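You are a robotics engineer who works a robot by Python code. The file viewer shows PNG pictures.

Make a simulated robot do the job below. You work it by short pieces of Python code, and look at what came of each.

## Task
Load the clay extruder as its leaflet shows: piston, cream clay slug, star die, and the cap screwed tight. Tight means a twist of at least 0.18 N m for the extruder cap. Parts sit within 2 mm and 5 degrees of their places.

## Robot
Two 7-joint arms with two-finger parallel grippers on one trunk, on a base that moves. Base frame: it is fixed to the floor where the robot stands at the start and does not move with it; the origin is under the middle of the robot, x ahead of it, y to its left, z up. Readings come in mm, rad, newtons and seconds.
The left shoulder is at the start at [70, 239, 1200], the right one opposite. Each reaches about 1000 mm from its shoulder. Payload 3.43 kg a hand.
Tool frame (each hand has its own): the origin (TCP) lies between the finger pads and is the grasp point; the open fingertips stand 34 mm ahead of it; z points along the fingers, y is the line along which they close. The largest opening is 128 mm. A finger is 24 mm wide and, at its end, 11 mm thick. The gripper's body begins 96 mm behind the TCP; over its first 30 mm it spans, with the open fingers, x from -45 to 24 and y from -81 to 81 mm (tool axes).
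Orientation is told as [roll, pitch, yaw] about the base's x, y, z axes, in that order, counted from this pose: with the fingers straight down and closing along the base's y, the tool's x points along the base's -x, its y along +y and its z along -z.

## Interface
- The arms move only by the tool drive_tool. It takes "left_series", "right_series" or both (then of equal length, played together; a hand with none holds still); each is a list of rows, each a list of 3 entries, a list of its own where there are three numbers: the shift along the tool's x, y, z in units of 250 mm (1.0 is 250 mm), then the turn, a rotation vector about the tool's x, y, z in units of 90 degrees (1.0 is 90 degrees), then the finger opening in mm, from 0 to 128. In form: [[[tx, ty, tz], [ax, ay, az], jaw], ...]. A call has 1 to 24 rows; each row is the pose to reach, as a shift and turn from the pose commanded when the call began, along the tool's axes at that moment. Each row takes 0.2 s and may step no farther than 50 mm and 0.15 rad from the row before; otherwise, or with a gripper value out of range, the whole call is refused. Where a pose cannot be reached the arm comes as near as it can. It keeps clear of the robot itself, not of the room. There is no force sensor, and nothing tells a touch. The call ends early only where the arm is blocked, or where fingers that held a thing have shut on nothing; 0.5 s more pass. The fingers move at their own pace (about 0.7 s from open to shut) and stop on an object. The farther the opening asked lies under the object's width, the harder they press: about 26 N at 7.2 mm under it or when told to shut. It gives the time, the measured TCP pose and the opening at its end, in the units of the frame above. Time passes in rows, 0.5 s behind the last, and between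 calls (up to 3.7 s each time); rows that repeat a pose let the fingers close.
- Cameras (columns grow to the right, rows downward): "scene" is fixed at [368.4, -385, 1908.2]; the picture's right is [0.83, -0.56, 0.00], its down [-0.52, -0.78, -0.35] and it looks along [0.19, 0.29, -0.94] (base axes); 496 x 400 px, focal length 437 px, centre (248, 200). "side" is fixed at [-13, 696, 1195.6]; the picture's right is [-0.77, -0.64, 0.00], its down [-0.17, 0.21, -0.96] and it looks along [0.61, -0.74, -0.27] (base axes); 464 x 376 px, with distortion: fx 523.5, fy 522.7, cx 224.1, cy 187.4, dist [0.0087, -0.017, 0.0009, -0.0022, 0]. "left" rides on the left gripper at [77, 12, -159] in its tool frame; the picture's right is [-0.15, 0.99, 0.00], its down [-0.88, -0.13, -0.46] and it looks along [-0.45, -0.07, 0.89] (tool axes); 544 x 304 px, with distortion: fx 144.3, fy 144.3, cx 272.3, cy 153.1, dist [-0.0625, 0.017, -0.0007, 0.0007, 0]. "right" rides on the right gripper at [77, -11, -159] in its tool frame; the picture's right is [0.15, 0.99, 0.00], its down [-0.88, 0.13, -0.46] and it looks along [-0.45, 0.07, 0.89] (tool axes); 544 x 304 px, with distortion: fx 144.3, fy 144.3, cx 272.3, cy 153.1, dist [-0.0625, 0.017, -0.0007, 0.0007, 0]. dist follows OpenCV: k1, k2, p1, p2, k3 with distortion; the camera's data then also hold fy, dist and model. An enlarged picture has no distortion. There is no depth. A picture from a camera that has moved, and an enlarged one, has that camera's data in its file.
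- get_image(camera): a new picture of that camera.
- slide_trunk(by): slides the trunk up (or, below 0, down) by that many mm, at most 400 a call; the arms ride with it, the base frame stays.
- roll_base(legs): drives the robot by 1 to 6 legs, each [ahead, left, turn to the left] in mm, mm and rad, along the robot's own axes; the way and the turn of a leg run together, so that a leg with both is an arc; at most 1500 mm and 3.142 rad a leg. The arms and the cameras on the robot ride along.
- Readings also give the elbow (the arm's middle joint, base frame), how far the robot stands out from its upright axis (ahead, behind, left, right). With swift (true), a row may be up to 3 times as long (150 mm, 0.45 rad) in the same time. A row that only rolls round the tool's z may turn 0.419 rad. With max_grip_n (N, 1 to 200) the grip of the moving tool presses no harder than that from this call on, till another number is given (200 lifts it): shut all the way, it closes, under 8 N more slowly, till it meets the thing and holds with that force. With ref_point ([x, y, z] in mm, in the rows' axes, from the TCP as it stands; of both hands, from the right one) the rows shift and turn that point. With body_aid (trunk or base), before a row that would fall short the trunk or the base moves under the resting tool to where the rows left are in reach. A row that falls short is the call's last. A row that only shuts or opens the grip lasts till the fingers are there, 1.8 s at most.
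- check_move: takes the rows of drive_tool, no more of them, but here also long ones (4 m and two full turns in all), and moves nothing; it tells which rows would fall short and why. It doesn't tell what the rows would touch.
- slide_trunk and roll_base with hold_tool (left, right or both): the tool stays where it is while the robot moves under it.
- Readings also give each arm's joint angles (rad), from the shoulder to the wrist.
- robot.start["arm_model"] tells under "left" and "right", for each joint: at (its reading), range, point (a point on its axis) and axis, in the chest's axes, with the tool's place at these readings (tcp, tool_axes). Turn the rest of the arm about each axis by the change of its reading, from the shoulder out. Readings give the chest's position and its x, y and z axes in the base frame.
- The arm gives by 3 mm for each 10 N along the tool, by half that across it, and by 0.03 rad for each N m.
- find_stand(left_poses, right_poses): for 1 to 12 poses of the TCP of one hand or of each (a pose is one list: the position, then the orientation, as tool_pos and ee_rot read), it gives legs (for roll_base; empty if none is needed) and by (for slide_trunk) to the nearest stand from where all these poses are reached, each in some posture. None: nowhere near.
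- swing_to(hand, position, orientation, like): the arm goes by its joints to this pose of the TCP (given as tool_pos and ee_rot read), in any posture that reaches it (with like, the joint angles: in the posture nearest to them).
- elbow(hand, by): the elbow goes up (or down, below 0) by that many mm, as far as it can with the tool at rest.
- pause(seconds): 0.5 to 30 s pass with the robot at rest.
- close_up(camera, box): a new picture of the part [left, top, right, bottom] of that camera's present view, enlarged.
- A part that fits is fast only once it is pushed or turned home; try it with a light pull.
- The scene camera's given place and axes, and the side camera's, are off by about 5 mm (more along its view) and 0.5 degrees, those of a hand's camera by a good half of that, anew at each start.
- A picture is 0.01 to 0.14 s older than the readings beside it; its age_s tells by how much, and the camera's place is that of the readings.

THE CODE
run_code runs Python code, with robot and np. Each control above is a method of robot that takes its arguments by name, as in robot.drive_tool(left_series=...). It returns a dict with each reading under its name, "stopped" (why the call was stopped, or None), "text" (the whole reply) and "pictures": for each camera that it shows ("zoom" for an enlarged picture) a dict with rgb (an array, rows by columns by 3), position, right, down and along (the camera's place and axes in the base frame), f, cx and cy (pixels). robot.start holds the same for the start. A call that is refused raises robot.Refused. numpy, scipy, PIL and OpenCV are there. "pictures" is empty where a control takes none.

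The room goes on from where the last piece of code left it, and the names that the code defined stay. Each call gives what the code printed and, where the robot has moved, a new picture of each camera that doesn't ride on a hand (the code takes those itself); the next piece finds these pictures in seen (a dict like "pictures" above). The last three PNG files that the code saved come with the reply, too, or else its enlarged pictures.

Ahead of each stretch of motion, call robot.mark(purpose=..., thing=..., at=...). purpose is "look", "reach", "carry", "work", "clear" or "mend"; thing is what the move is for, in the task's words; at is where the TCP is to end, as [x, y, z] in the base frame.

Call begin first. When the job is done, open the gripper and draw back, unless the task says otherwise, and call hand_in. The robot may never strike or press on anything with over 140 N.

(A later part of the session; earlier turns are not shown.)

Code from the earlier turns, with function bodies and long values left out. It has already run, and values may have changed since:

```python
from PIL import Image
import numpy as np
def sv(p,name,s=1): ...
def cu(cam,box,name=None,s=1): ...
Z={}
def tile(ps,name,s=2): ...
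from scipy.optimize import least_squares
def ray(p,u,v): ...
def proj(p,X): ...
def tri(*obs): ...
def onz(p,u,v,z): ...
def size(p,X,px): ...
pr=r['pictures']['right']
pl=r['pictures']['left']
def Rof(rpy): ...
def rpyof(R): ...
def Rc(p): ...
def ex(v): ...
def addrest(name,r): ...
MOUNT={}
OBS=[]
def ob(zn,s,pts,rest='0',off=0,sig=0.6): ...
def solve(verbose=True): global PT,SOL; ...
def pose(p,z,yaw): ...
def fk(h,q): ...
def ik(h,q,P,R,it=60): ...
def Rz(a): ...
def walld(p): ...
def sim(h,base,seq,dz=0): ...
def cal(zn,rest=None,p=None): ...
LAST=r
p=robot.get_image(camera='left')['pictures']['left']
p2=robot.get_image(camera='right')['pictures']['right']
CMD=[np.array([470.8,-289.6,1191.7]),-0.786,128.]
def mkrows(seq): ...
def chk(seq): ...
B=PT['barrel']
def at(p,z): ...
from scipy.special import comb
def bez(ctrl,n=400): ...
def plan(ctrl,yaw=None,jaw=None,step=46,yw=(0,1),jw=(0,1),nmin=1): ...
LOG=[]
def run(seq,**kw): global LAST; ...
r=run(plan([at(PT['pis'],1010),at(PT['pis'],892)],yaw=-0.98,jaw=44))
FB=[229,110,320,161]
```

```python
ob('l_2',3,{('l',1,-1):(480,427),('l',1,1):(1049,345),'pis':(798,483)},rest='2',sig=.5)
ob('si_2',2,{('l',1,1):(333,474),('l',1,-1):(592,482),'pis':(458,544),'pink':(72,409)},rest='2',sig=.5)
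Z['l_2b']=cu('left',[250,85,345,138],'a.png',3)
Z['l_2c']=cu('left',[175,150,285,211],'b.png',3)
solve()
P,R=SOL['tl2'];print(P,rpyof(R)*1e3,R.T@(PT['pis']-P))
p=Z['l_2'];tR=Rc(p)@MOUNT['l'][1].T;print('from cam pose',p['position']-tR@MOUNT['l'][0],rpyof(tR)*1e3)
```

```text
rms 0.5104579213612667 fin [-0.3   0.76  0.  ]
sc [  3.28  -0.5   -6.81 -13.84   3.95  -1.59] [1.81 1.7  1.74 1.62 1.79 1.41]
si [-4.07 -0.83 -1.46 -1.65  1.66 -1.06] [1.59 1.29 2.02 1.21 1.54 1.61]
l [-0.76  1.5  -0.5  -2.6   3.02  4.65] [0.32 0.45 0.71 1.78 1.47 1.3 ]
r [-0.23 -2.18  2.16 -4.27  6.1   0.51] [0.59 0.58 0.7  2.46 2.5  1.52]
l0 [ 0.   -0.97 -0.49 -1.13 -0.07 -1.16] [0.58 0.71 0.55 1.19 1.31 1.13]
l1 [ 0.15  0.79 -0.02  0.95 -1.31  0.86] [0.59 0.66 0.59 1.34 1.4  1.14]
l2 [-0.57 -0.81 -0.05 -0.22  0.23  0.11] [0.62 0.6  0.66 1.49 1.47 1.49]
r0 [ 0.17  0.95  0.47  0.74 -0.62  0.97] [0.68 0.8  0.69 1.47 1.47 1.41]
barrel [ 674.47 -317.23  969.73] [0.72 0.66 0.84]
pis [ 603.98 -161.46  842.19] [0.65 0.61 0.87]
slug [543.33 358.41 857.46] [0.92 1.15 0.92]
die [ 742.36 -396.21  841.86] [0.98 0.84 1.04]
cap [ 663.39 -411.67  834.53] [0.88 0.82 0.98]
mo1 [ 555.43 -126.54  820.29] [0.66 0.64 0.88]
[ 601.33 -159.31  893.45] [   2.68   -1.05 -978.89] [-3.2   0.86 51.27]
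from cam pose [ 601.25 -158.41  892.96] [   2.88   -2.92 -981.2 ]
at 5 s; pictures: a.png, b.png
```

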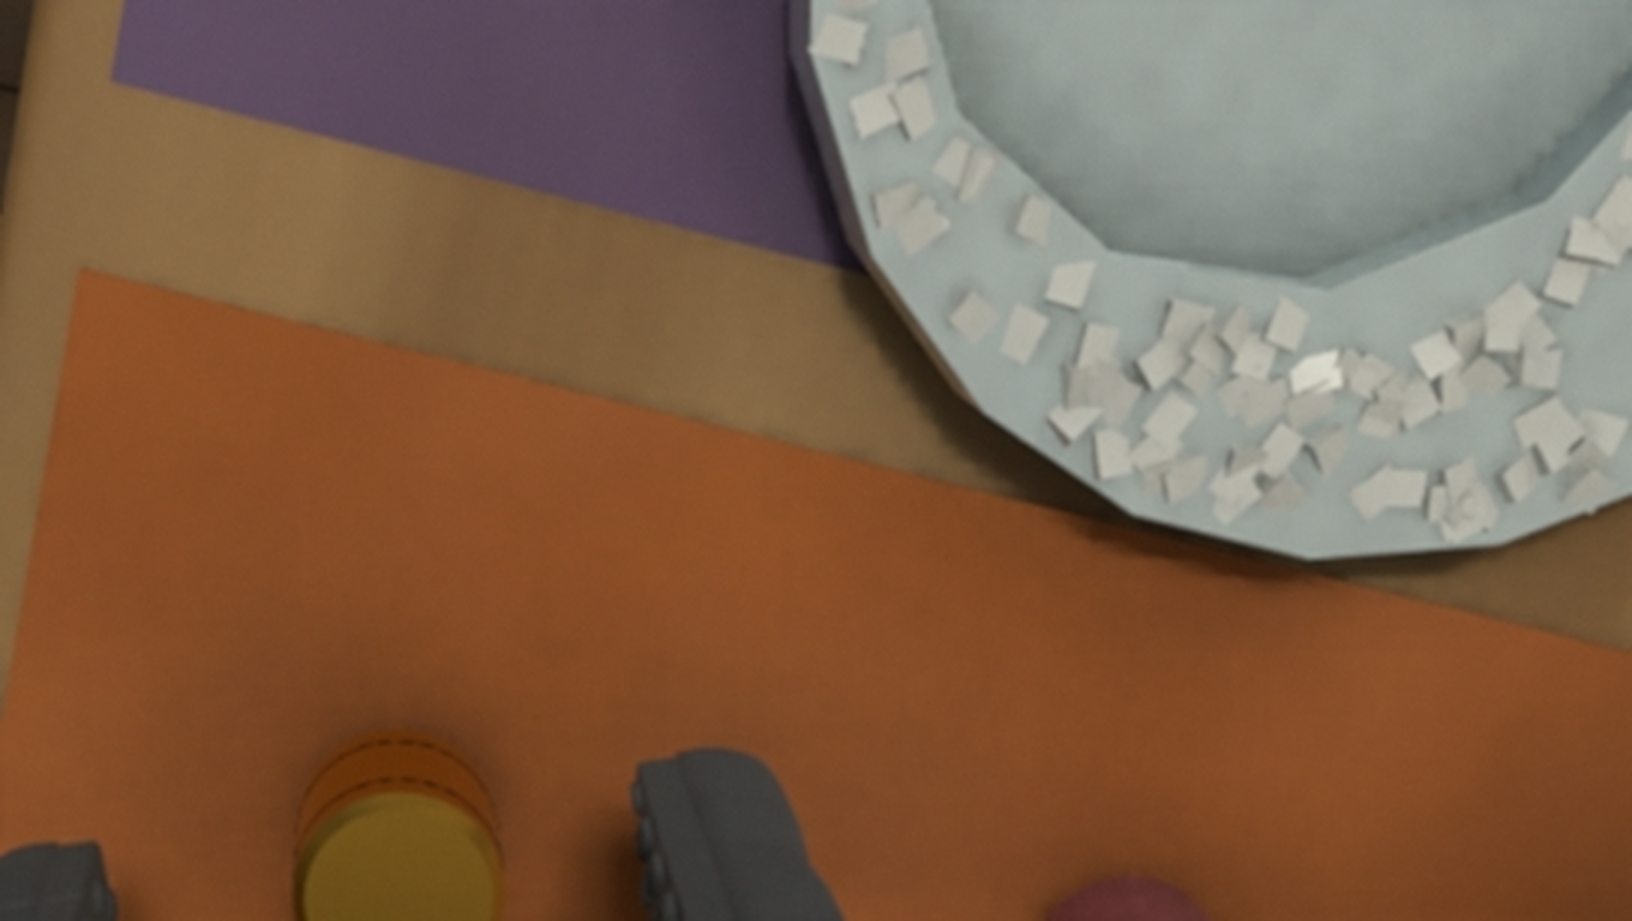

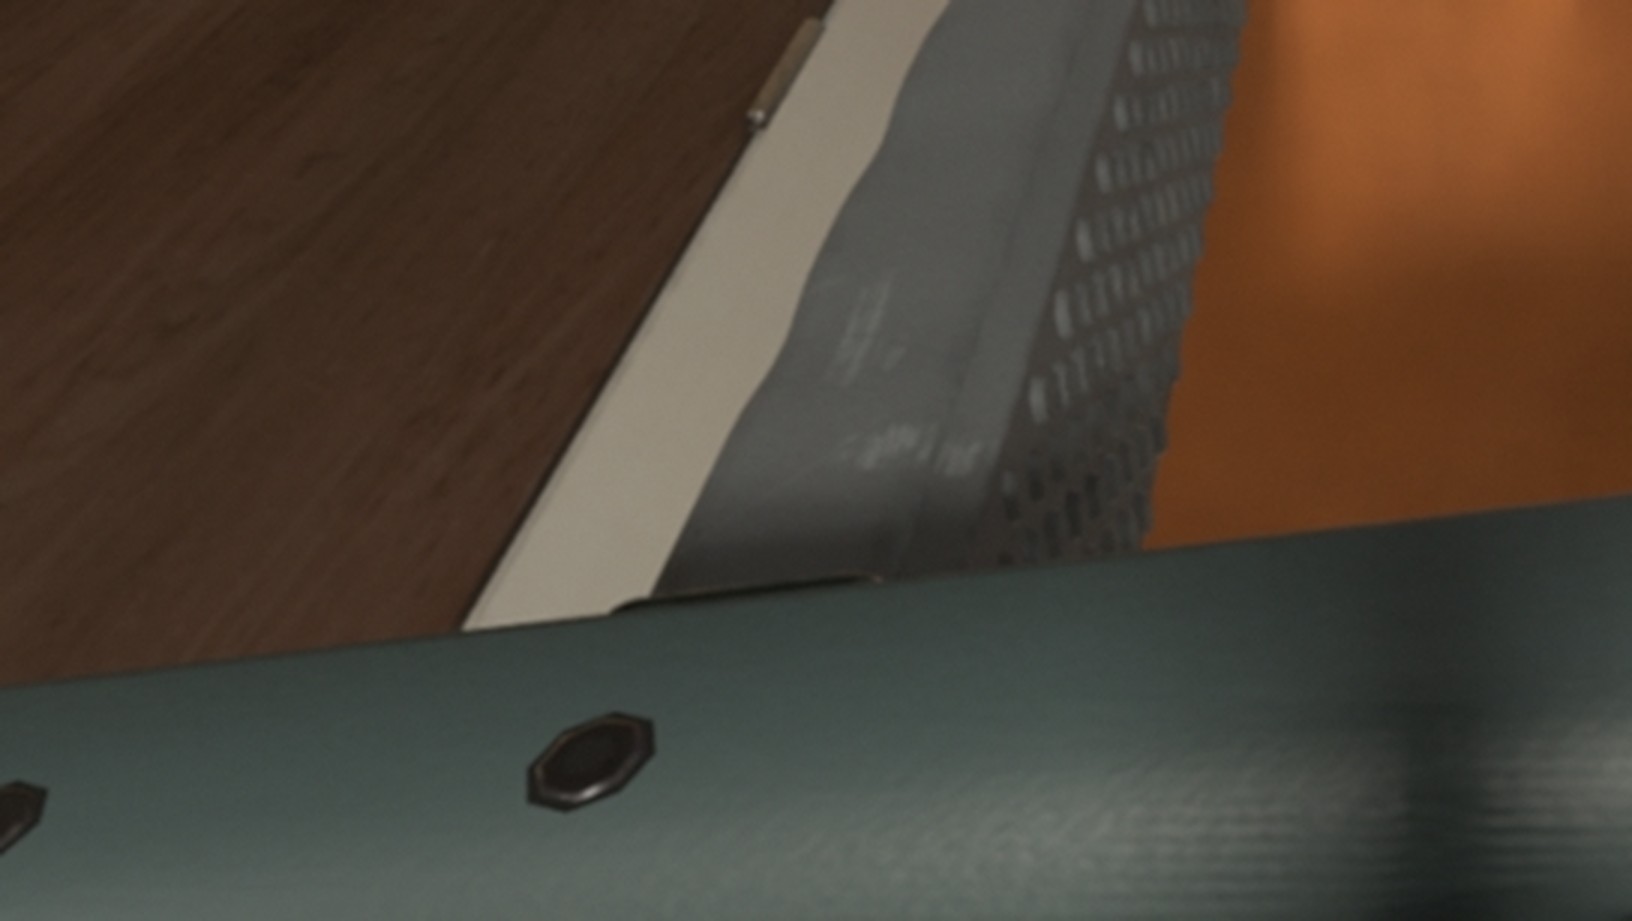

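```python
ob('l_2b',3,dict(mp1=(110,81),mo1=(80,267)),rest='2',sig=.5)
solve()
CMD[0]=SOL['tl2'][0].copy()
G=at(PT['pis'],PT['pis'][2]+25)
robot.mark(purpose='reach',thing='piston',at=G.tolist())
seq=plan([at(G,G[2]+12),G],nmin=2)
r=run(seq+[(G,CMD[1],0)],max_grip_n=15)
addrest('3',r)
Z['l_3']=cu('left',FB,'a.png',3)
Z['si_3']=cu('side',[220,170,298,233],'b.png',2)
```

```text
rms 0.5132654537769689 fin [-0.31  0.74  0.  ]
sc [  3.31  -0.74  -6.74 -14.09   3.88  -1.66] [1.81 1.68 1.73 1.61 1.79 1.4 ]
si [-3.87 -1.07 -1.44 -1.94  1.48 -1.42] [1.58 1.27 2.01 1.18 1.52 1.57]
l [-0.73  1.49 -0.37 -2.55  2.95  4.82] [0.32 0.45 0.68 1.78 1.48 1.29]
r [-0.25 -2.16  2.2  -4.18  6.17  0.45] [0.59 0.58 0.7  2.45 2.5  1.52]
l0 [-0.01 -0.95 -0.49 -1.27  0.05 -0.92] [0.58 0.71 0.55 1.2  1.3  1.09]
l1 [ 0.12  0.82  0.03  0.89 -1.24  1.16] [0.59 0.67 0.58 1.32 1.39 1.12]
l2 [-0.51 -0.87 -0.13 -0.15 -0.04 -0.4 ] [0.61 0.6  0.65 1.48 1.45 1.4 ]
r0 [ 0.16  0.95  0.49  0.72 -0.61  1.02] [0.68 0.8  0.69 1.47 1.47 1.42]
barrel [ 674.47 -317.19  969.66] [0.71 0.66 0.84]
pis [ 604.01 -161.48  842.13] [0.64 0.61 0.86]
slug [543.24 358.34 857.42] [0.91 1.14 0.92]
die [ 742.36 -396.17  841.75] [0.97 0.84 1.04]
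cap [ 663.39 -411.64  834.46] [0.87 0.82 0.98]
mo1 [ 555.3  -126.49  820.3 ] [0.64 0.62 0.88]
3 rows; cmd [ 604.01 -161.48  867.13] -0.98 read [605.6, -160.6, 867.9] [0.002, 0.007, -0.977] open 19.2
  q [1.424, 0.887, -1.653, 2.044, -1.744, 1.445, -2.161] elbow [698.1, 160.3, 1153.9] chest [55.1, 25.7, 1199.0]
at 8 s; pictures: scene, side, a.png, b.png
```

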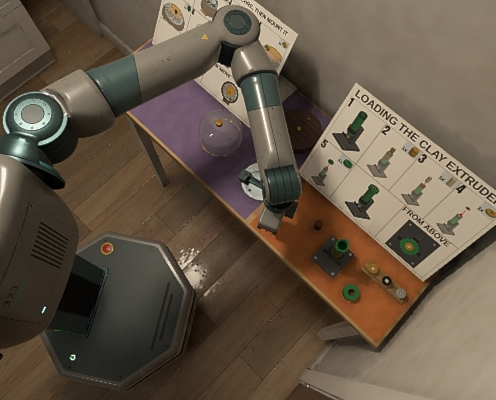

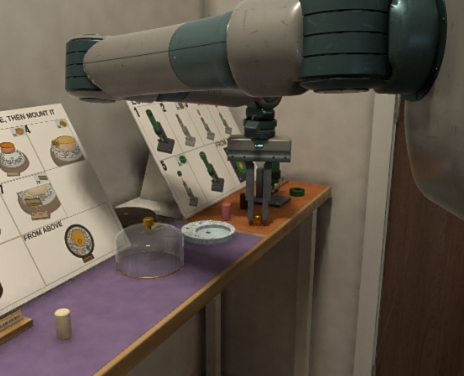

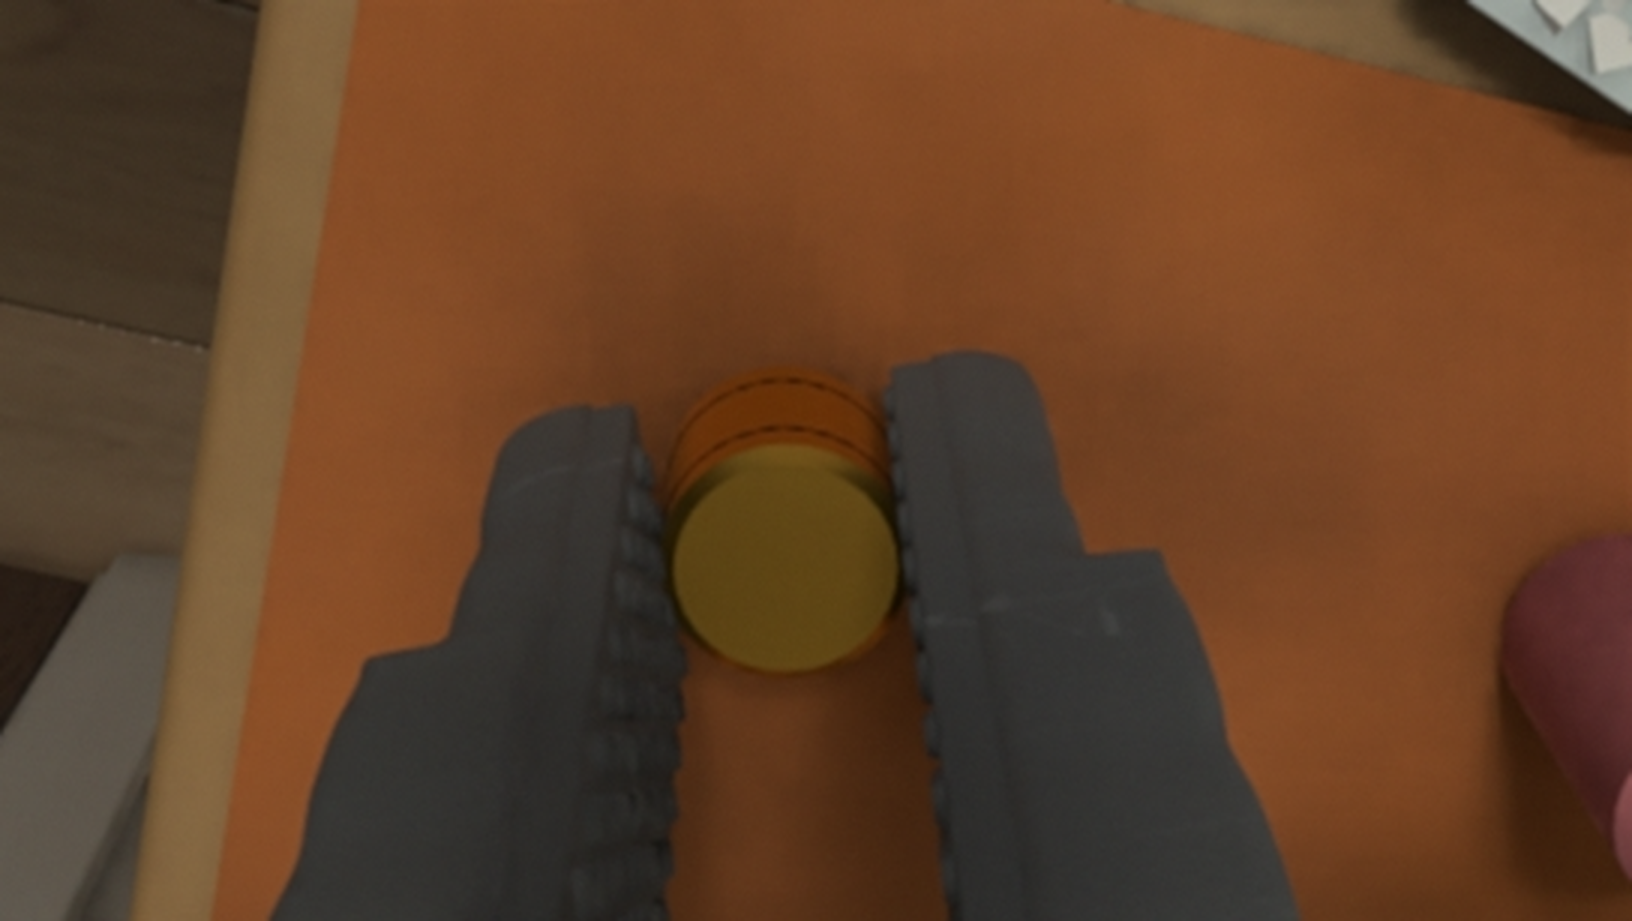

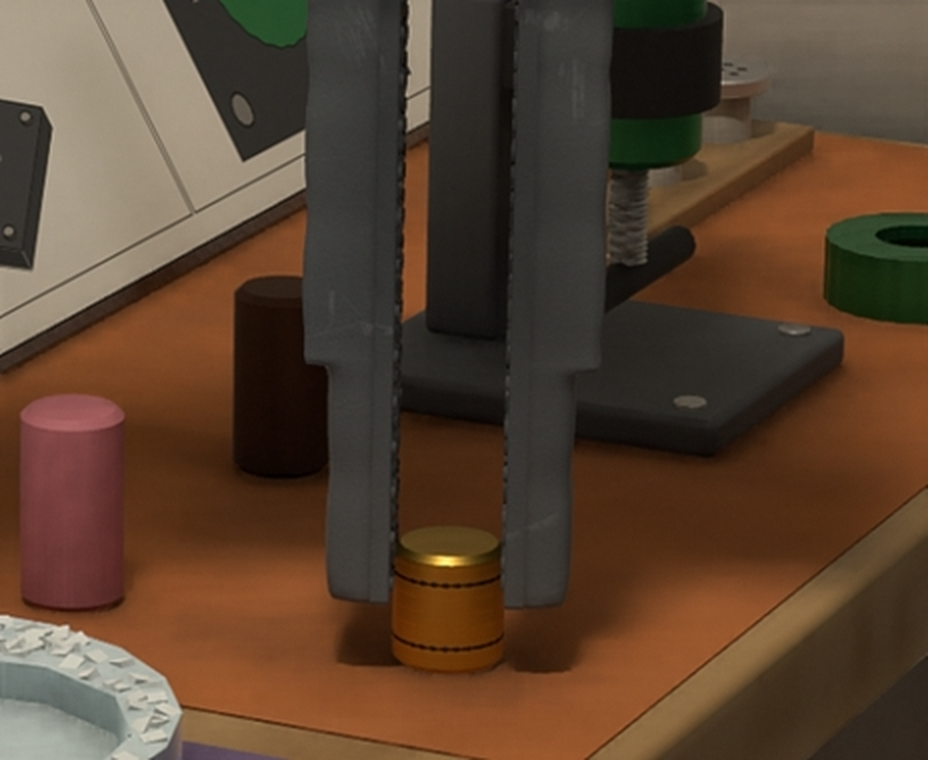

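```python
B=PT['barrel'];H=at(B,B[2]+47+4)
seq=plan([at(CMD[0],1050),at(B,1130),at(B,1060),H])
for s in seq: print(s[0],round(np.linalg.norm(s[0][:2]-B[:2])))
robot.mark(purpose='carry',thing='piston',at=at(B,B[2]+35.5).tolist())
r=run(seq);addrest('4',r)
SB=[236,105,314,168]
Z['l_4']=cu('left',FB,'a.png',3)
Z['si_4']=cu('side',SB,'b.png',2)
```

```text
[ 604.41 -162.37  889.49] 170
[ 607.64 -169.52  933.51] 162
[ 614.12 -183.83  975.37] 146
[ 623.71 -205.03 1013.54] 123
[ 636.33 -232.92 1046.08] 92
[ 652.09 -267.75 1068.94] 54
[ 669.54 -306.31 1064.76] 12
[ 674.26 -316.72 1036.31] 1
[ 674.47 -317.19 1020.66] 0
9 rows; cmd [ 674.47 -317.19 1020.66] -0.98 read [675.7, -318.8, 1018.6] [0.001, 0.002, -0.976] open 19.2
  q [1.653, 0.562, -1.55, 1.47, -1.51, 1.644, -2.423] elbow [682.6, 21.2, 1232.0] chest [56.1, 24.1, 1199.2]
at 10 s; pictures: scene, side, a.png, b.png
```

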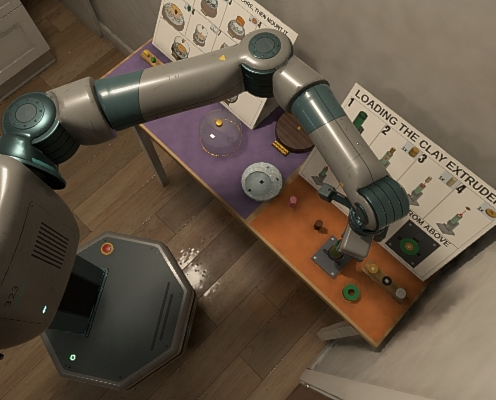

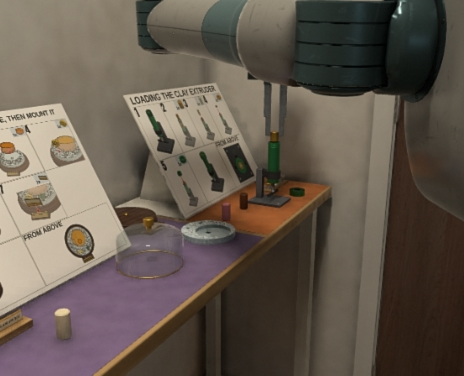

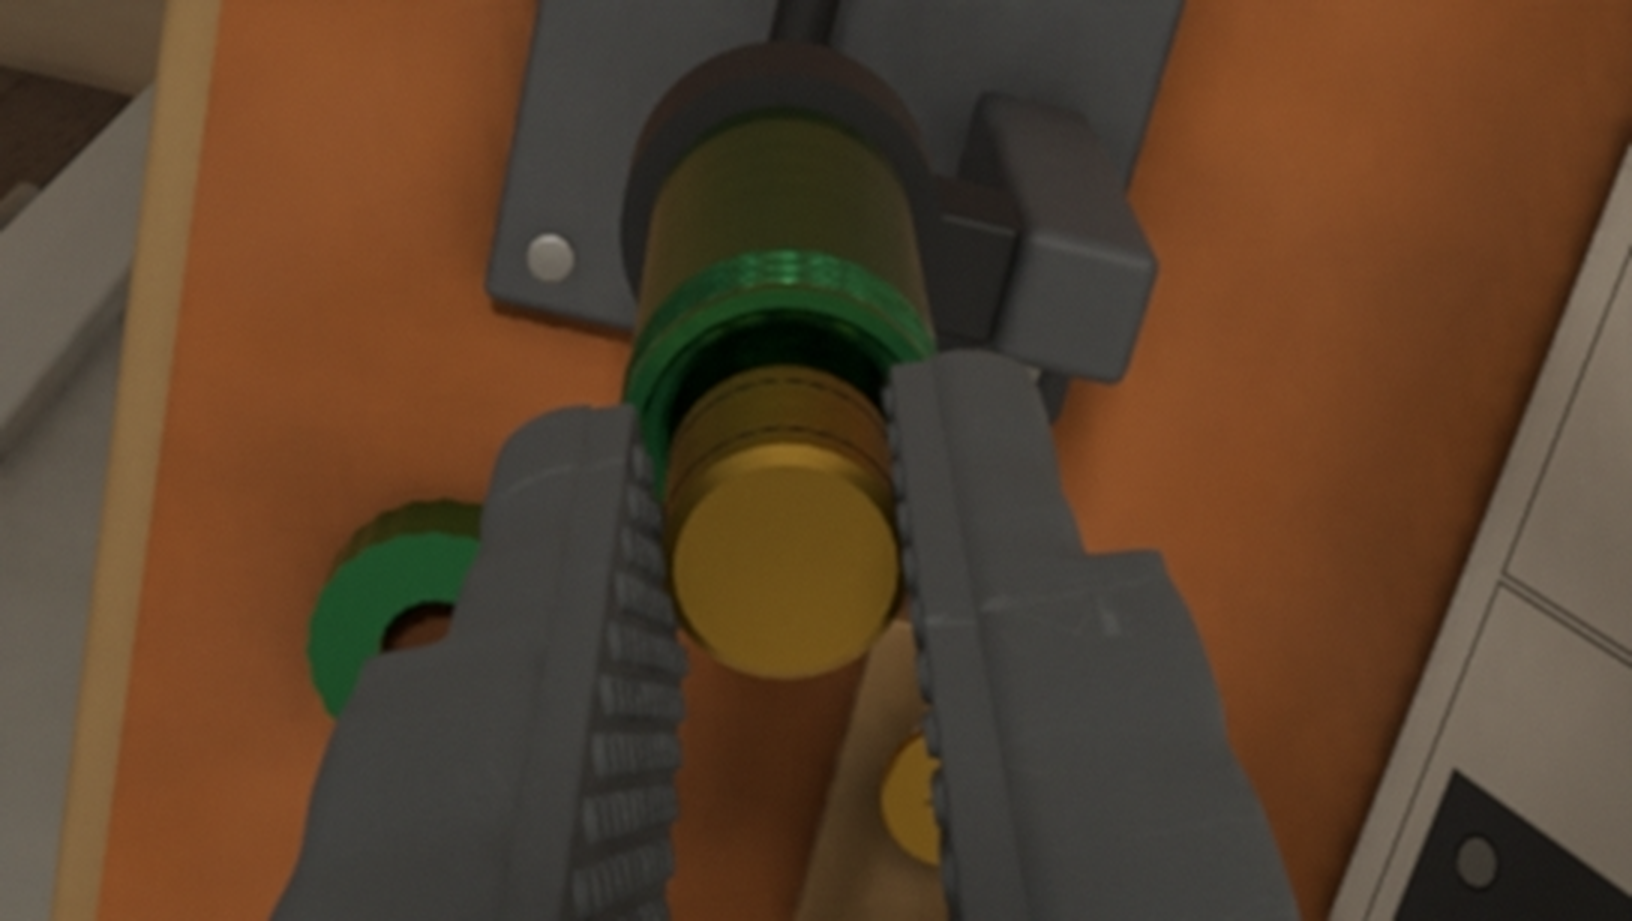

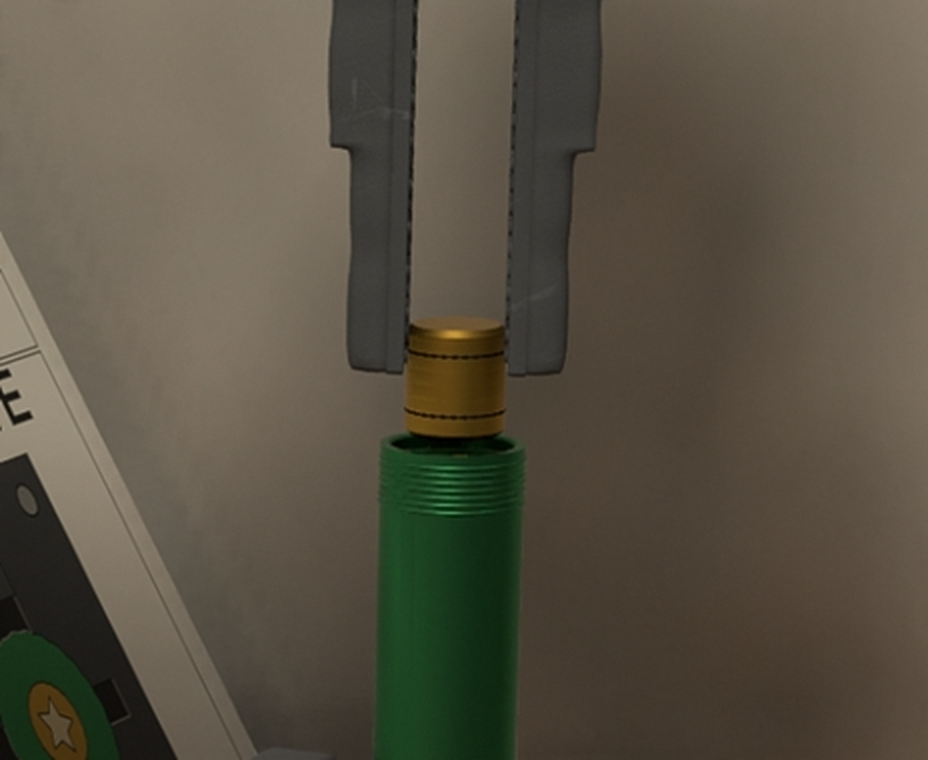

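```python
from scipy.ndimage import map_coordinates,gaussian_filter
from PIL import ImageDraw
def circ(C,r,a=None,R=np.eye(3)):
    a=np.linspace(0,2*np.pi,73) if a is None else np.asarray(a)
    return np.asarray(C)+r*(np.c_[np.cos(a),np.sin(a),0*a]@R.T)
def overlay(p,curves,name=None,half=70,s=7,c=None):
    uv=[proj(p,k) for k in curves]
    c=np.vstack(uv).mean(0) if c is None else c
    x0,y0=int(c[0]-half),int(c[1]-half)
    a=np.asarray(p['rgb']).astype(float);a=255*(a/255)**0.7
    im=Image.fromarray(a.astype(np.uint8)).crop((x0,y0,x0+2*half,y0+2*half)).resize((2*half*s,2*half*s),Image.BICUBIC)
    d=ImageDraw.Draw(im);cols=['red','cyan','yellow','magenta','white','blue']
    for i,k in enumerate(uv):
        for u,v in k:
            u=(u-x0)*s;v=(v-y0)*s;d.ellipse([u-1,v-1,u+1,v+1],fill=cols[i%6])
    if name: im.save(name)
    return im
def hcat(ims,name):
    o=Image.new('RGB',(sum(i.width for i in ims),max(i.height for i in ims)));x=0
    for i in ims:o.paste(i,(x,0));x+=i.width
    o.save(name)
ob('l_4',3,{('l',1,-1):(635,404),('l',1,1):(891,368),'b3':(550,257),'die':(940,799),'cap':(437,644),'barrel':(783,426)},rest='4',sig=.8)
ob('si_4',2,{('l',1,1):(403,373),('l',1,-1):(509,375.5),'barrel':(453,446)},rest='4',sig=.4)
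solve();B=PT['barrel']
P,R=SOL['tl4'];print(P,rpyof(R)*1e3)
bar=lambda B:[circ(B,14.25),circ(B,12.5),circ(B-[0,0,3],12.5),circ(B-[0,0,3],10.5)]
hcat([overlay(cal('sc_ext'),bar(B),half=65),overlay(cal('l_ext0','0'),bar(B),half=38,s=12)],'a.png')
pc=P+R@[0,0,25.5]
pis=lambda pc:[circ(pc-[0,0,1],10),circ(pc-[0,0,21],10)]
hcat([overlay(cal('l_4','4'),bar(B)[:2]+pis(pc),half=80,s=6),overlay(cal('si_4'),bar(B)[:2]+pis(pc),half=48,s=10)],'b.png')
```

```text
rms 0.767555117534797 fin [-0.31  0.74  0.01]
 big si_die die [ 2.39 -0.23]
 big l_4 b3 [-1.02 -2.62]
 big l_4 die [ 6.98 -2.19]
sc [  3.53  -1.5   -6.59 -14.8    3.51  -1.52] [1.76 1.63 1.55 1.54 1.72 1.31]
si [-4.08 -0.94 -1.58 -2.09  1.63 -2.39] [1.54 1.21 1.86 1.06 1.41 1.41]
l [-0.65  1.9  -0.36 -0.67  2.57  4.12] [0.3  0.42 0.63 1.64 1.4  1.26]
r [-0.18 -2.13  2.24 -3.95  5.92  0.44] [0.58 0.56 0.66 2.35 2.46 1.51]
l0 [ 0.13 -0.75 -0.69 -1.11 -0.68 -1.1 ] [0.56 0.64 0.52 1.13 1.31 1.07]
l1 [ 0.3   0.79 -0.03  0.16 -1.81  0.95] [0.58 0.62 0.57 1.22 1.45 1.09]
l2 [-0.6  -0.76 -0.32 -0.17 -0.01 -0.42] [0.51 0.5  0.55 1.48 1.44 1.4 ]
l4 [-0.18 -0.34  0.56  1.47  1.23  0.78] [0.53 0.53 0.5  1.53 1.47 1.52]
r0 [ 0.07  1.16  0.35  0.71 -0.58  1.01] [0.66 0.8  0.67 1.47 1.46 1.41]
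barrel [ 674.36 -316.91  969.22] [0.55 0.53 0.72]
pis [ 603.88 -161.37  841.93] [0.54 0.51 0.78]
slug [543.02 358.52 857.07] [0.89 1.03 0.84]
die [ 741.92 -396.26  841.82] [0.8  0.7  0.92]
cap [ 663.3  -411.39  834.19] [0.7  0.68 0.88]
mo1 [ 555.13 -126.38  820.13] [0.56 0.53 0.79]
[ 675.52 -319.14 1019.16] [   0.8     3.91 -975.22]
at 10 s; pictures: a.png, b.png
```

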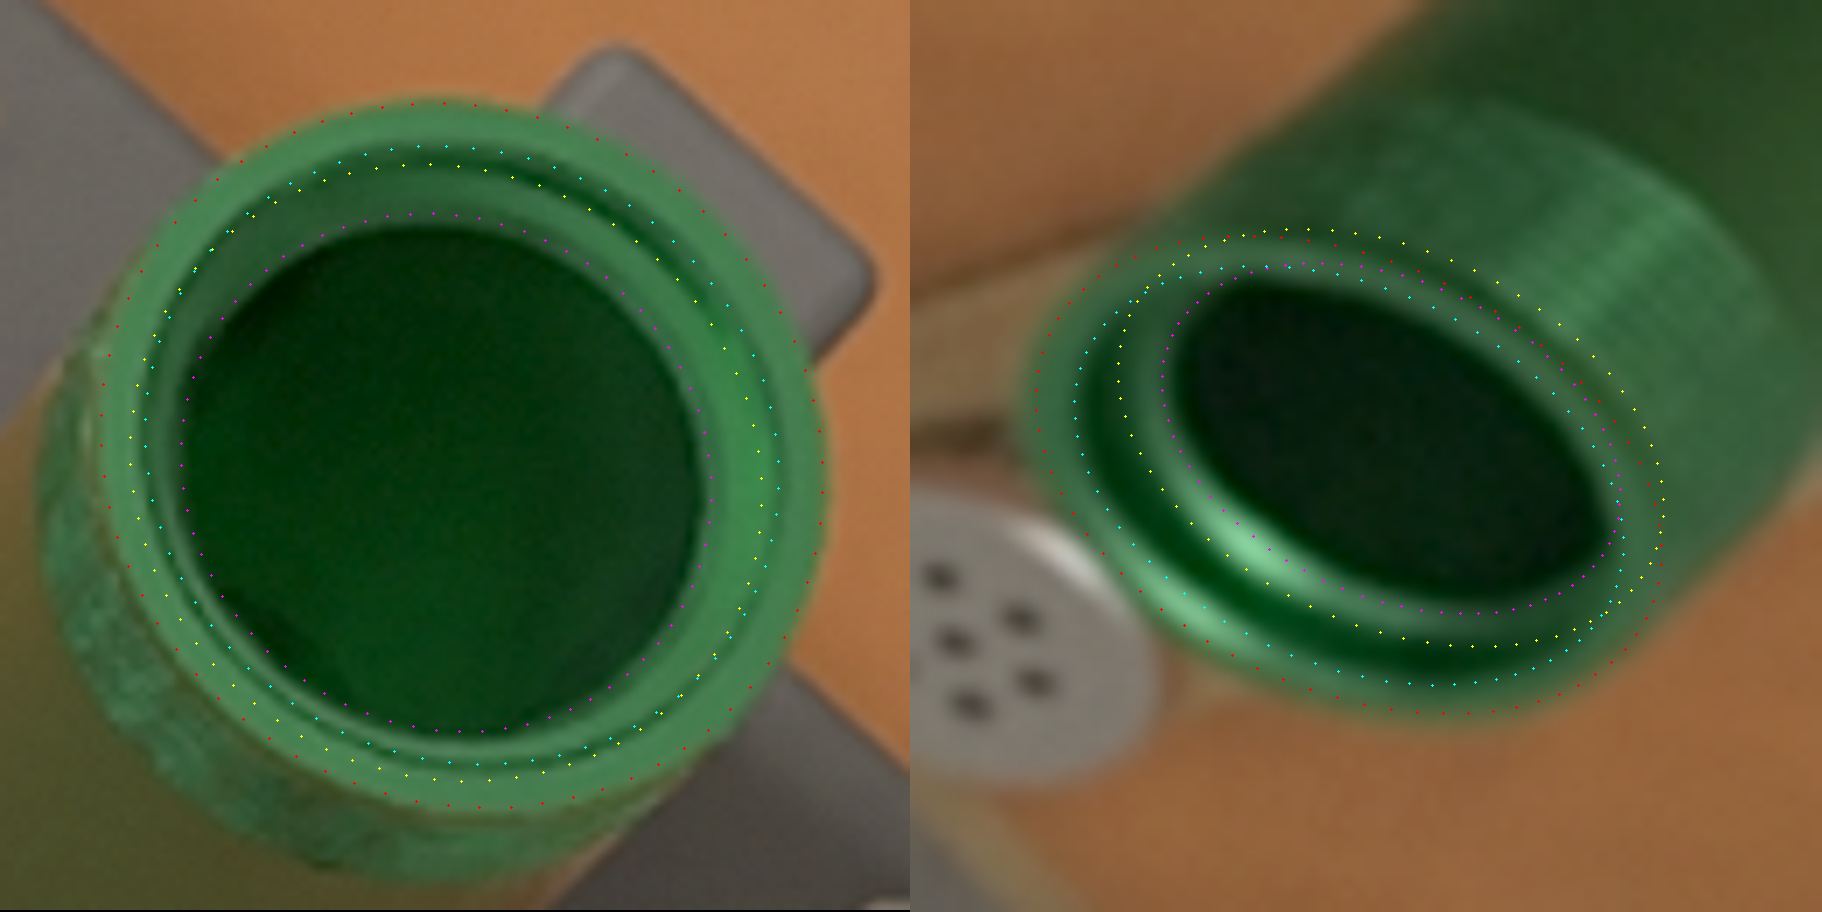

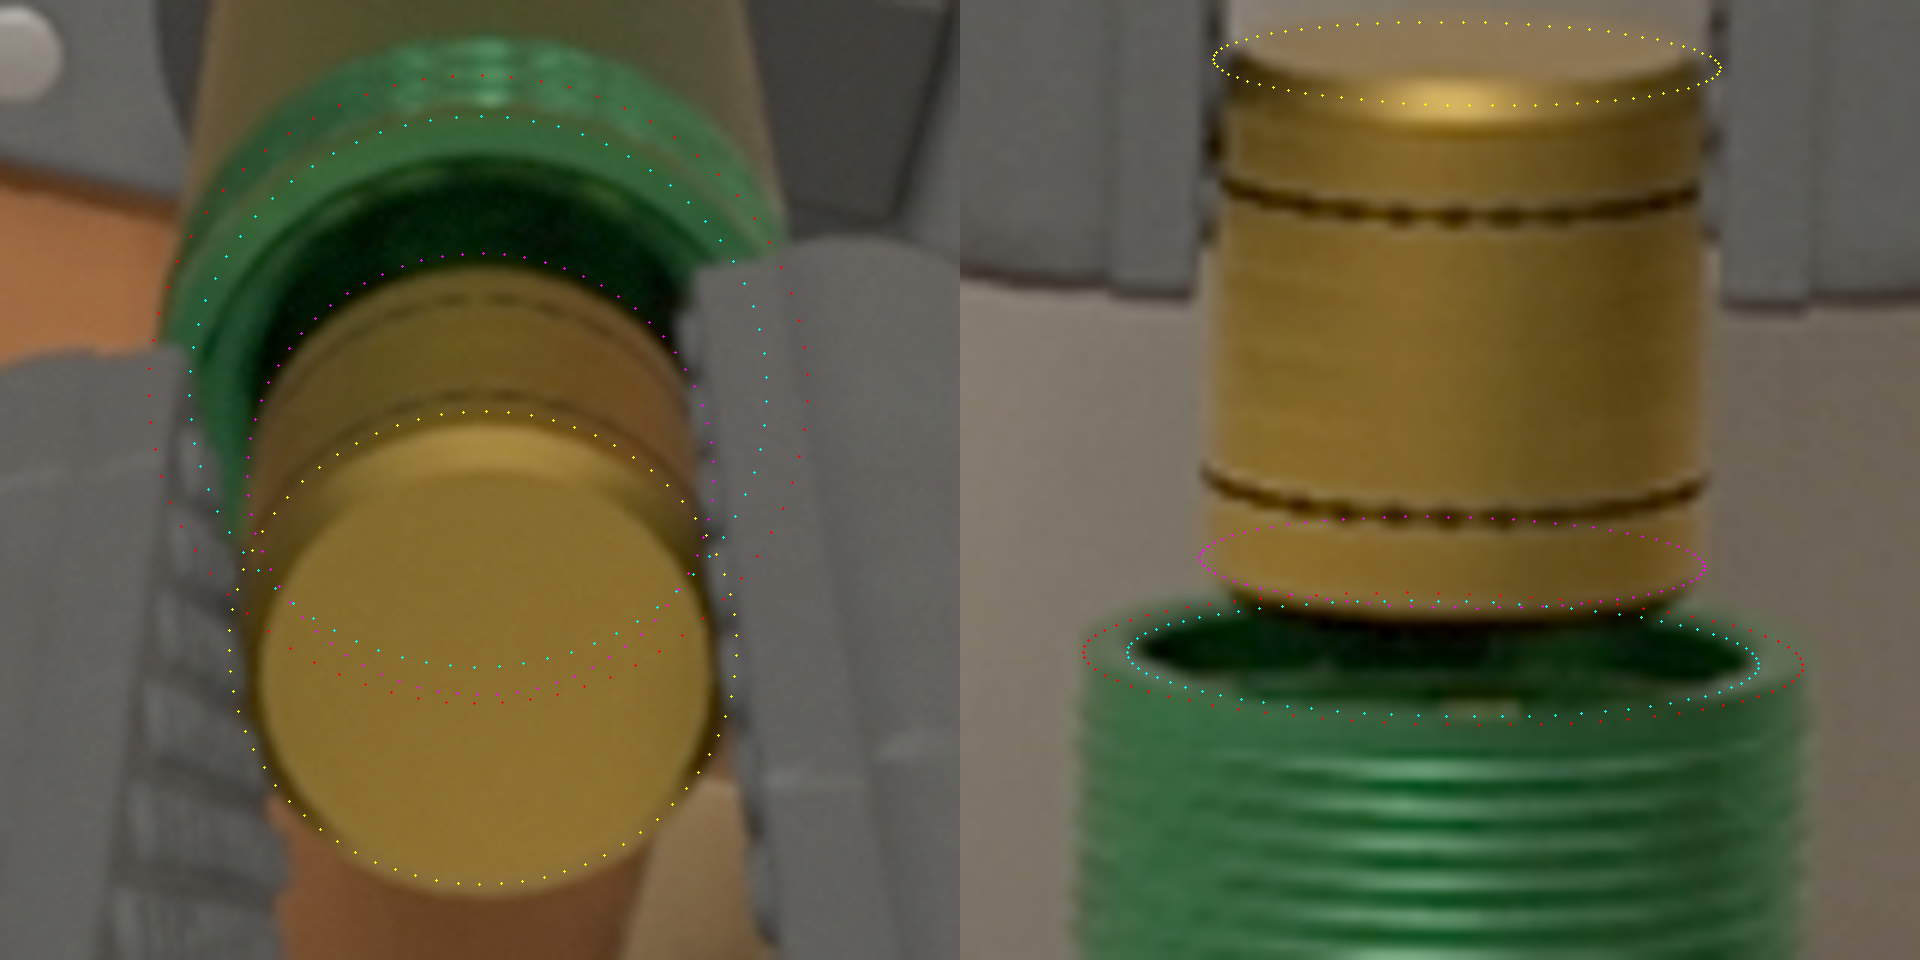

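```python
def edges(p,uv,c,w=4,pol=0,ch=None):
    img=gaussian_filter(np.asarray(p['rgb']).astype(float),(0.6,0.6,0))
    out=[];t=np.arange(-w,w+.01,.1)
    for (a,n) in zip(uv,c):
        pts=a+t[:,None]*n
        prof=np.stack([map_coordinates(img[...,k],[pts[:,1]-.5,pts[:,0]-.5],order=1) for k in range(3)],1)
        g=gaussian_filter(np.gradient(prof,axis=0),(5,0))
        s=np.linalg.norm(g,axis=1) if pol==0 else pol*(g@np.array(ch if ch is not None else [.3,.6,.1]))
        i=np.argmax(s);out.append(np.r_[pts[i],s[i] if 0<i<len(t)-1 else 0])
    return np.array(out)
def fitc(p,C,r,arcs=((0,360),),w=4,pol=0,ch=None,freer=False,sh=(0,0)):
    # arcs in image angle (0=right,90=up). returns centre pixel, radius, rms
    c0=proj(p,C)[0];a=np.linspace(0,2*np.pi,120,endpoint=False)
    uv=proj(p,circ(C,r,a));tg=proj(p,circ(C,r,a+.01))-uv;n=np.c_[tg[:,1],-tg[:,0]];n/=np.linalg.norm(n,axis=1)[:,None]
    n*=np.sign(((uv-c0)*n).sum(1))[:,None]
    ang=np.degrees(np.arctan2(-(uv-c0)[:,1],(uv-c0)[:,0]))
    m=np.zeros(len(a),bool)
    for lo,hi in arcs: m|=((ang-lo)%360)<=(hi-lo)
    uv,n=uv[m],n[m];x=np.r_[sh,0.]
    for ww in(w,2):
        cur=uv+x[:2]+(uv-c0)*x[2];e=edges(p,cur,n,ww,pol,ch);ok=e[:,2]>0
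        f=lambda x:np.r_[(((uv+x[:2]+(uv-c0)*x[2])-e[:,:2])*n).sum(1)[ok],x[2]*(0 if freer else 1e4)]
        s=least_squares(f,x,loss='soft_l1',f_scale=.3);x=s.x
    return c0+x[:2],r*(1+x[2]),float(np.std(s.fun)),x[:2]
def setob(zn,k,uv,rest='0',sig=.3):
    OBS[:]=[o for o in OBS if not(o[0]==zn and o[3]==k)]
    if uv is not None: OBS.append((zn,zn.split('_')[0],rest,k,uv[0],uv[1],sig))
print('outer',fitc(cal('sc_ext'),B,14.4,((-20,20),(80,160)),freer=True))
print('recess',fitc(cal('sc_ext'),B,12.3,pol=1,w=2,freer=True))
print('bore',fitc(cal('sc_ext'),B-[0,0,4],10.3,pol=1,freer=True))
print('recess l_a1',fitc(cal('l_a1','1'),B,12.3,pol=1,w=2,freer=True))
print('recess r',fitc(cal('r_ext0','0'),B,12.3,pol=1,w=2,freer=True))
f=fitc(cal('l_4','4'),B,12.3,((42,175),),pol=1,w=2.5,sh=(0,5.5));print('l4',f)
print('pis top',fitc(cal('l_2','2'),PT['pis']-[0,0,1.2],9.9,((50,130),(190,350)),freer=True))
print('die',fitc(cal('sc_cap'),PT['die'],12,((-60,150),),freer=True))
print('cap',fitc(cal('sc_cap'),PT['cap'],19.6,freer=True))
fd=fitc(cal('l_4','4'),PT['die'],11.9,((110,250),),w=7);fc=fitc(cal('l_4','4'),PT['cap'],19.6,((75,210),));print(fd,fc)
```

```text
outer (array([268.85, 138.27]), np.float64(14.534676220633543), 0.2014273488916218, array([-0.14,  0.42]))
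recess (array([269.21, 138.37]), np.float64(12.86537028521081), 0.5301513160289153, array([0.22, 0.52]))
bore (array([265.87, 141.66]), np.float64(10.47974373476898), 0.46370572533623194, array([-0.12,  0.43]))
recess l_a1 (array([389.57, 197.6 ]), np.float64(12.352660368176933), 0.6096459190853668, array([0.67, 1.04]))
recess r (array([311.98, 272.92]), np.float64(12.16958540198475), 0.49547587019918493, array([-0.16,  0.58]))
l4 (array([260.92, 148.64]), np.float64(12.30000947889078), 0.4770183864491488, array([0.19, 5.18]))
pis top (array([266.18, 159.65]), np.float64(9.567034906272413), 0.5504715202248434, array([0.37, 0.35]))
die (array([326.14,  99.87]), np.float64(11.825154341728425), 0.3196180215615415, array([-0.49,  0.44]))
cap (array([166.95, 270.63]), np.float64(19.47686092243078), 0.3955492045148072, array([0.19, 0.39]))
(array([320.81, 266.17]), np.float64(11.899999905918545), 0.2509342776282231, array([1.89, 1.59])) (array([146.92, 218.89]), np.float64(19.599991099652073), 0.26577400997833883, array([2.22, 2.88]))
at 10 s; pictures: none, as the robot has not moved
```

```python
setob('l_4','barrel',f[0],'4');setob('l_4','die',fd[0],'4',.7);setob('l_4','cap',fc[0],'4',.7)
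setob('sc_ext','barrel',(268.95,138.3));setob('l_a1','barrel',(389.5,197.6),'1',.4);setob('r_ext0','barrel',(311.9,272.7),'0',.4)
setob('sc_cap','die',(326.4,99.7));setob('sc_cap','cap',(166.95,270.6))
solve();B=PT['barrel']
P,R=SOL['tl4'];print(P,rpyof(R)*1e3,'barrel in tool',R.T@(B-P))
pc=P+R@[-.3,0,25.5]
f1=fitc(cal('l_4','4'),pc-[0,0,20.8],9.85,((40,140),));f2=fitc(cal('l_4','4'),pc-[0,0,1.2],9.85,((50,130),(230,310)),freer=True);print(f1,f2)
fb=fitc(cal('si_4'),pc-[0,0,20.8],9.85,((200,340),));print(fb)
def lr(p,v0,v1,u0,u1,w=4):
    vs=np.arange(v0,v1);o=[]
    for u in(u0,u1):
        e=edges(p,np.c_[np.full(len(vs),u),vs],np.tile([1.,0],(len(vs),1)),w);o.append(np.median(e[:,0]))
    return o,(o[0]+o[1])/2,o[1]-o[0]
print(lr(Z['si_4'],192,204,203,252.5),lr(Z['si_4'],260,280,189,261),proj(cal('si_4'),[B+[0,0,10],B-[0,0,19]]))
X,e=tri((cal('l_4','4'),*f1[0]),(cal('si_4'),227.5,fb[0][1]));print('piston low ring - barrel',X-B,e)
hcat([overlay(cal('l_4','4'),[circ(B,14.4),circ(B,12.3),circ(X,9.85)],half=80,s=6),overlay(cal('si_4'),[circ(B,14.4),circ(B,12.3),circ(X,9.85)],half=48,s=10)],'b.png')
```

```text
rms 0.5427165367089019 fin [-0.3   0.74  0.01]
 big l_fin0 mp1 [-2.27 -0.69]
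sc [  3.72  -1.35  -7.61 -14.74   3.82  -2.39] [1.57 1.37 1.5  1.34 1.58 1.27]
si [-3.35 -1.23 -2.29 -2.38  0.77 -2.44] [1.52 1.2  1.86 1.05 1.39 1.35]
l [-0.56  1.57 -0.28 -2.12  2.16  4.51] [0.29 0.4  0.62 1.51 1.35 1.24]
r [-0.15 -2.36  2.24 -5.05  5.71  0.36] [0.53 0.55 0.66 2.33 2.24 1.5 ]
l0 [ 0.16 -0.83 -0.51 -0.93 -0.11 -0.35] [0.55 0.65 0.51 1.11 1.23 1.02]
l1 [ 0.09  0.62 -0.06  0.79 -2.69  1.43] [0.57 0.58 0.55 1.19 1.54 1.09]
l2 [-0.19 -1.06 -0.52 -0.28  0.01 -0.2 ] [0.49 0.51 0.56 1.48 1.44 1.38]
l4 [-0.29  0.44  0.66  0.25  1.54 -0.95] [0.51 0.5  0.5  1.23 1.41 1.46]
r0 [ 0.    0.63  0.31  0.64 -0.7   1.  ] [0.65 0.66 0.65 1.45 1.49 1.4 ]
barrel [ 674.98 -317.49  969.13] [0.53 0.51 0.72]
pis [ 604.33 -161.7   841.68] [0.52 0.52 0.78]
slug [543.23 358.55 856.84] [0.87 1.04 0.85]
die [ 742.93 -396.81  841.12] [0.72 0.66 0.92]
cap [ 664.12 -412.15  833.87] [0.66 0.64 0.87]
mo1 [ 555.59 -126.74  819.84] [0.54 0.54 0.8 ]
[ 675.41 -318.36 1019.26] [  -0.14    3.07 -976.96] barrel in tool [ 0.81  0.13 50.13]
(array([261.22, 158.74]), np.float64(9.850000975213298), 0.10955056652913843, array([-0.09,  0.67])) (array([261.91, 188.05]), np.float64(9.951381649767422), 0.08710355837199606, array([0.31, 1.23]))
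(array([225.78, 213.91]), np.float64(9.849999999499325), 0.022404952551299435, array([-1.37,  1.3 ]))
([np.float64(203.35000000000002), np.float64(251.8)], np.float64(227.57500000000002), np.float64(48.44999999999999)) ([np.float64(189.70000000000002), np.float64(260.5)], np.float64(225.10000000000002), np.float64(70.79999999999998)) [[227.25 197.79]
 [225.2  269.55]]
piston low ring - barrel [ 0.68 -1.45  3.23] [0.04, 0.04]
at 10 s; pictures: b.png
```

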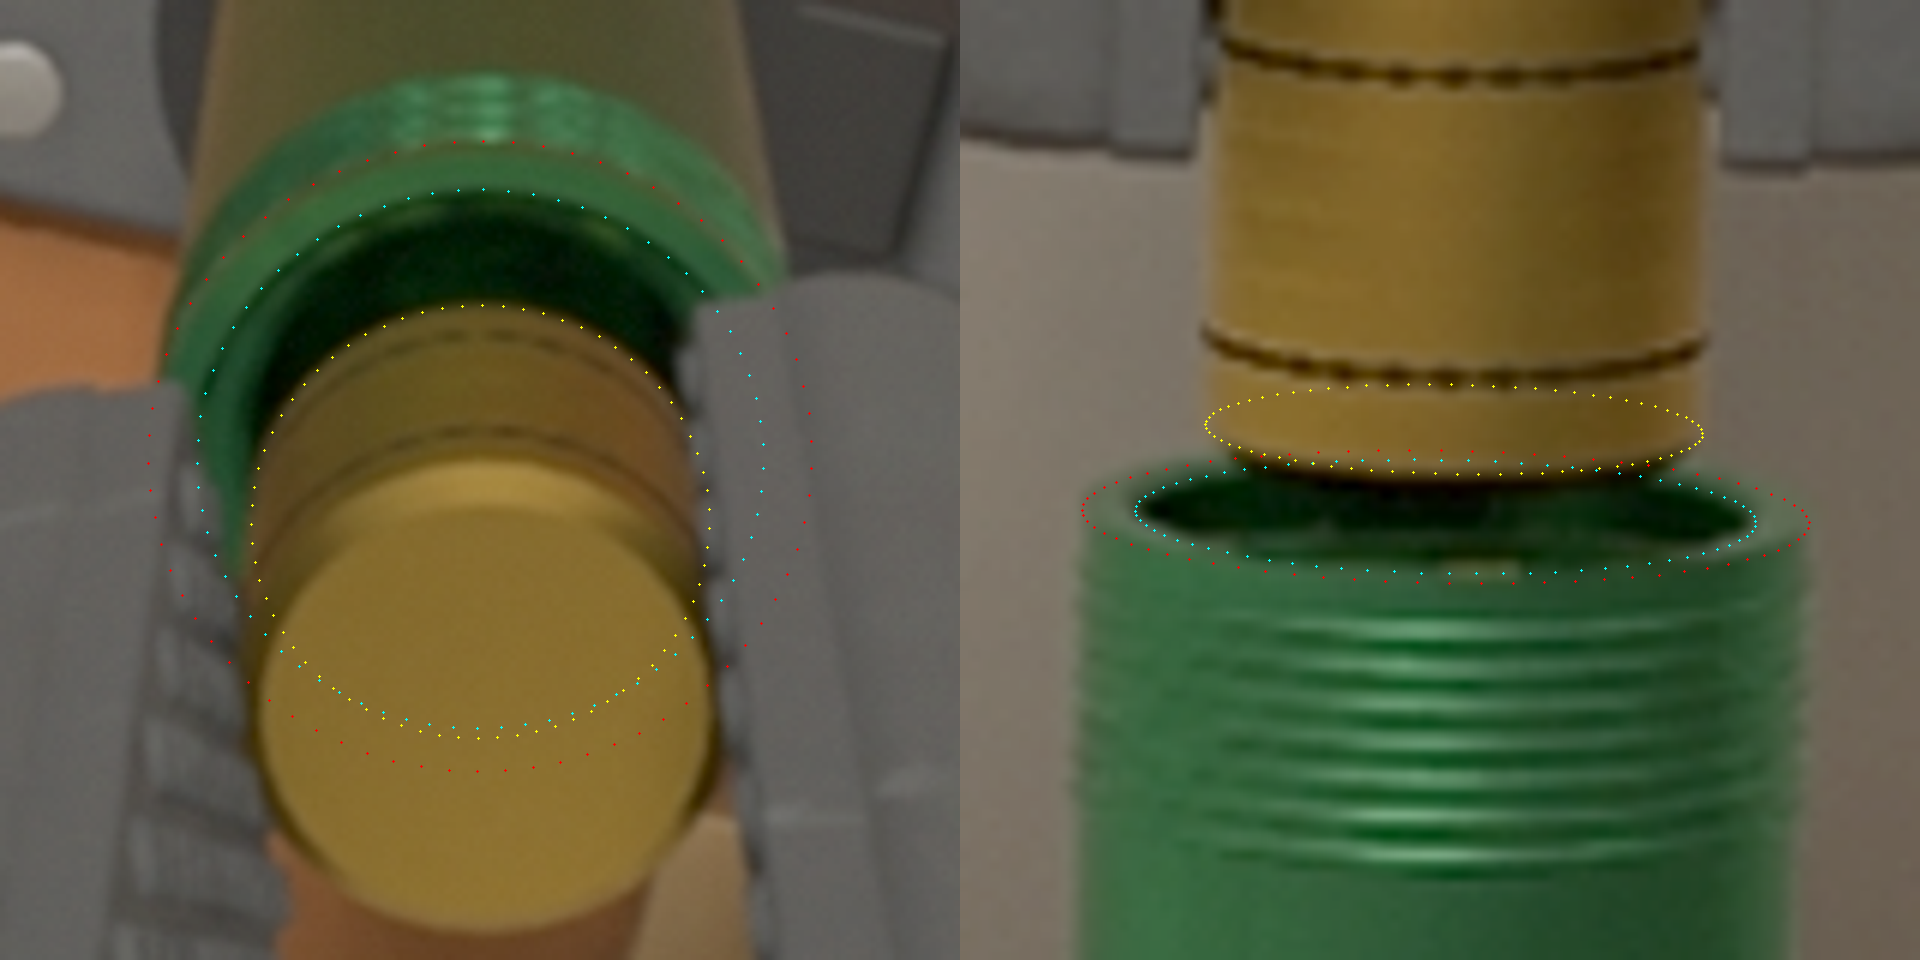

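```python
PISC=R.T@(X-P)
def stop(n,guess):
    # pictures + barrel rim fit at a stop near the barrel
    addrest(n,LAST);Z['l_'+n]=cu('left',FB);Z['si_'+n]=cu('side',SB)
    hcat([overlay(Z['l_'+n],[],half=80,s=6,c=np.array([262,155])),overlay(Z['si_'+n],[],half=60,s=8,c=np.array([227,210]))],'a.png')
robot.mark(purpose='carry',thing='piston',at=at(B,B[2]+35.5).tolist())
c=CMD[0].copy()
r=run([(c+[-.65,1.4,-2],CMD[1],0),(c+[-.65,1.4,-5],CMD[1],0)])
stop('5',None)
```

```text
2 rows; cmd [ 673.82 -315.79 1015.66] -0.98 read [674.6, -317.6, 1014.6] [0.001, 0.002, -0.976] open 19.2
  q [1.648, 0.567, -1.552, 1.477, -1.513, 1.637, -2.421] elbow [682.7, 24.4, 1230.1] chest [56.1, 24.0, 1199.2]
at 11 s; pictures: scene, side, a.png
```

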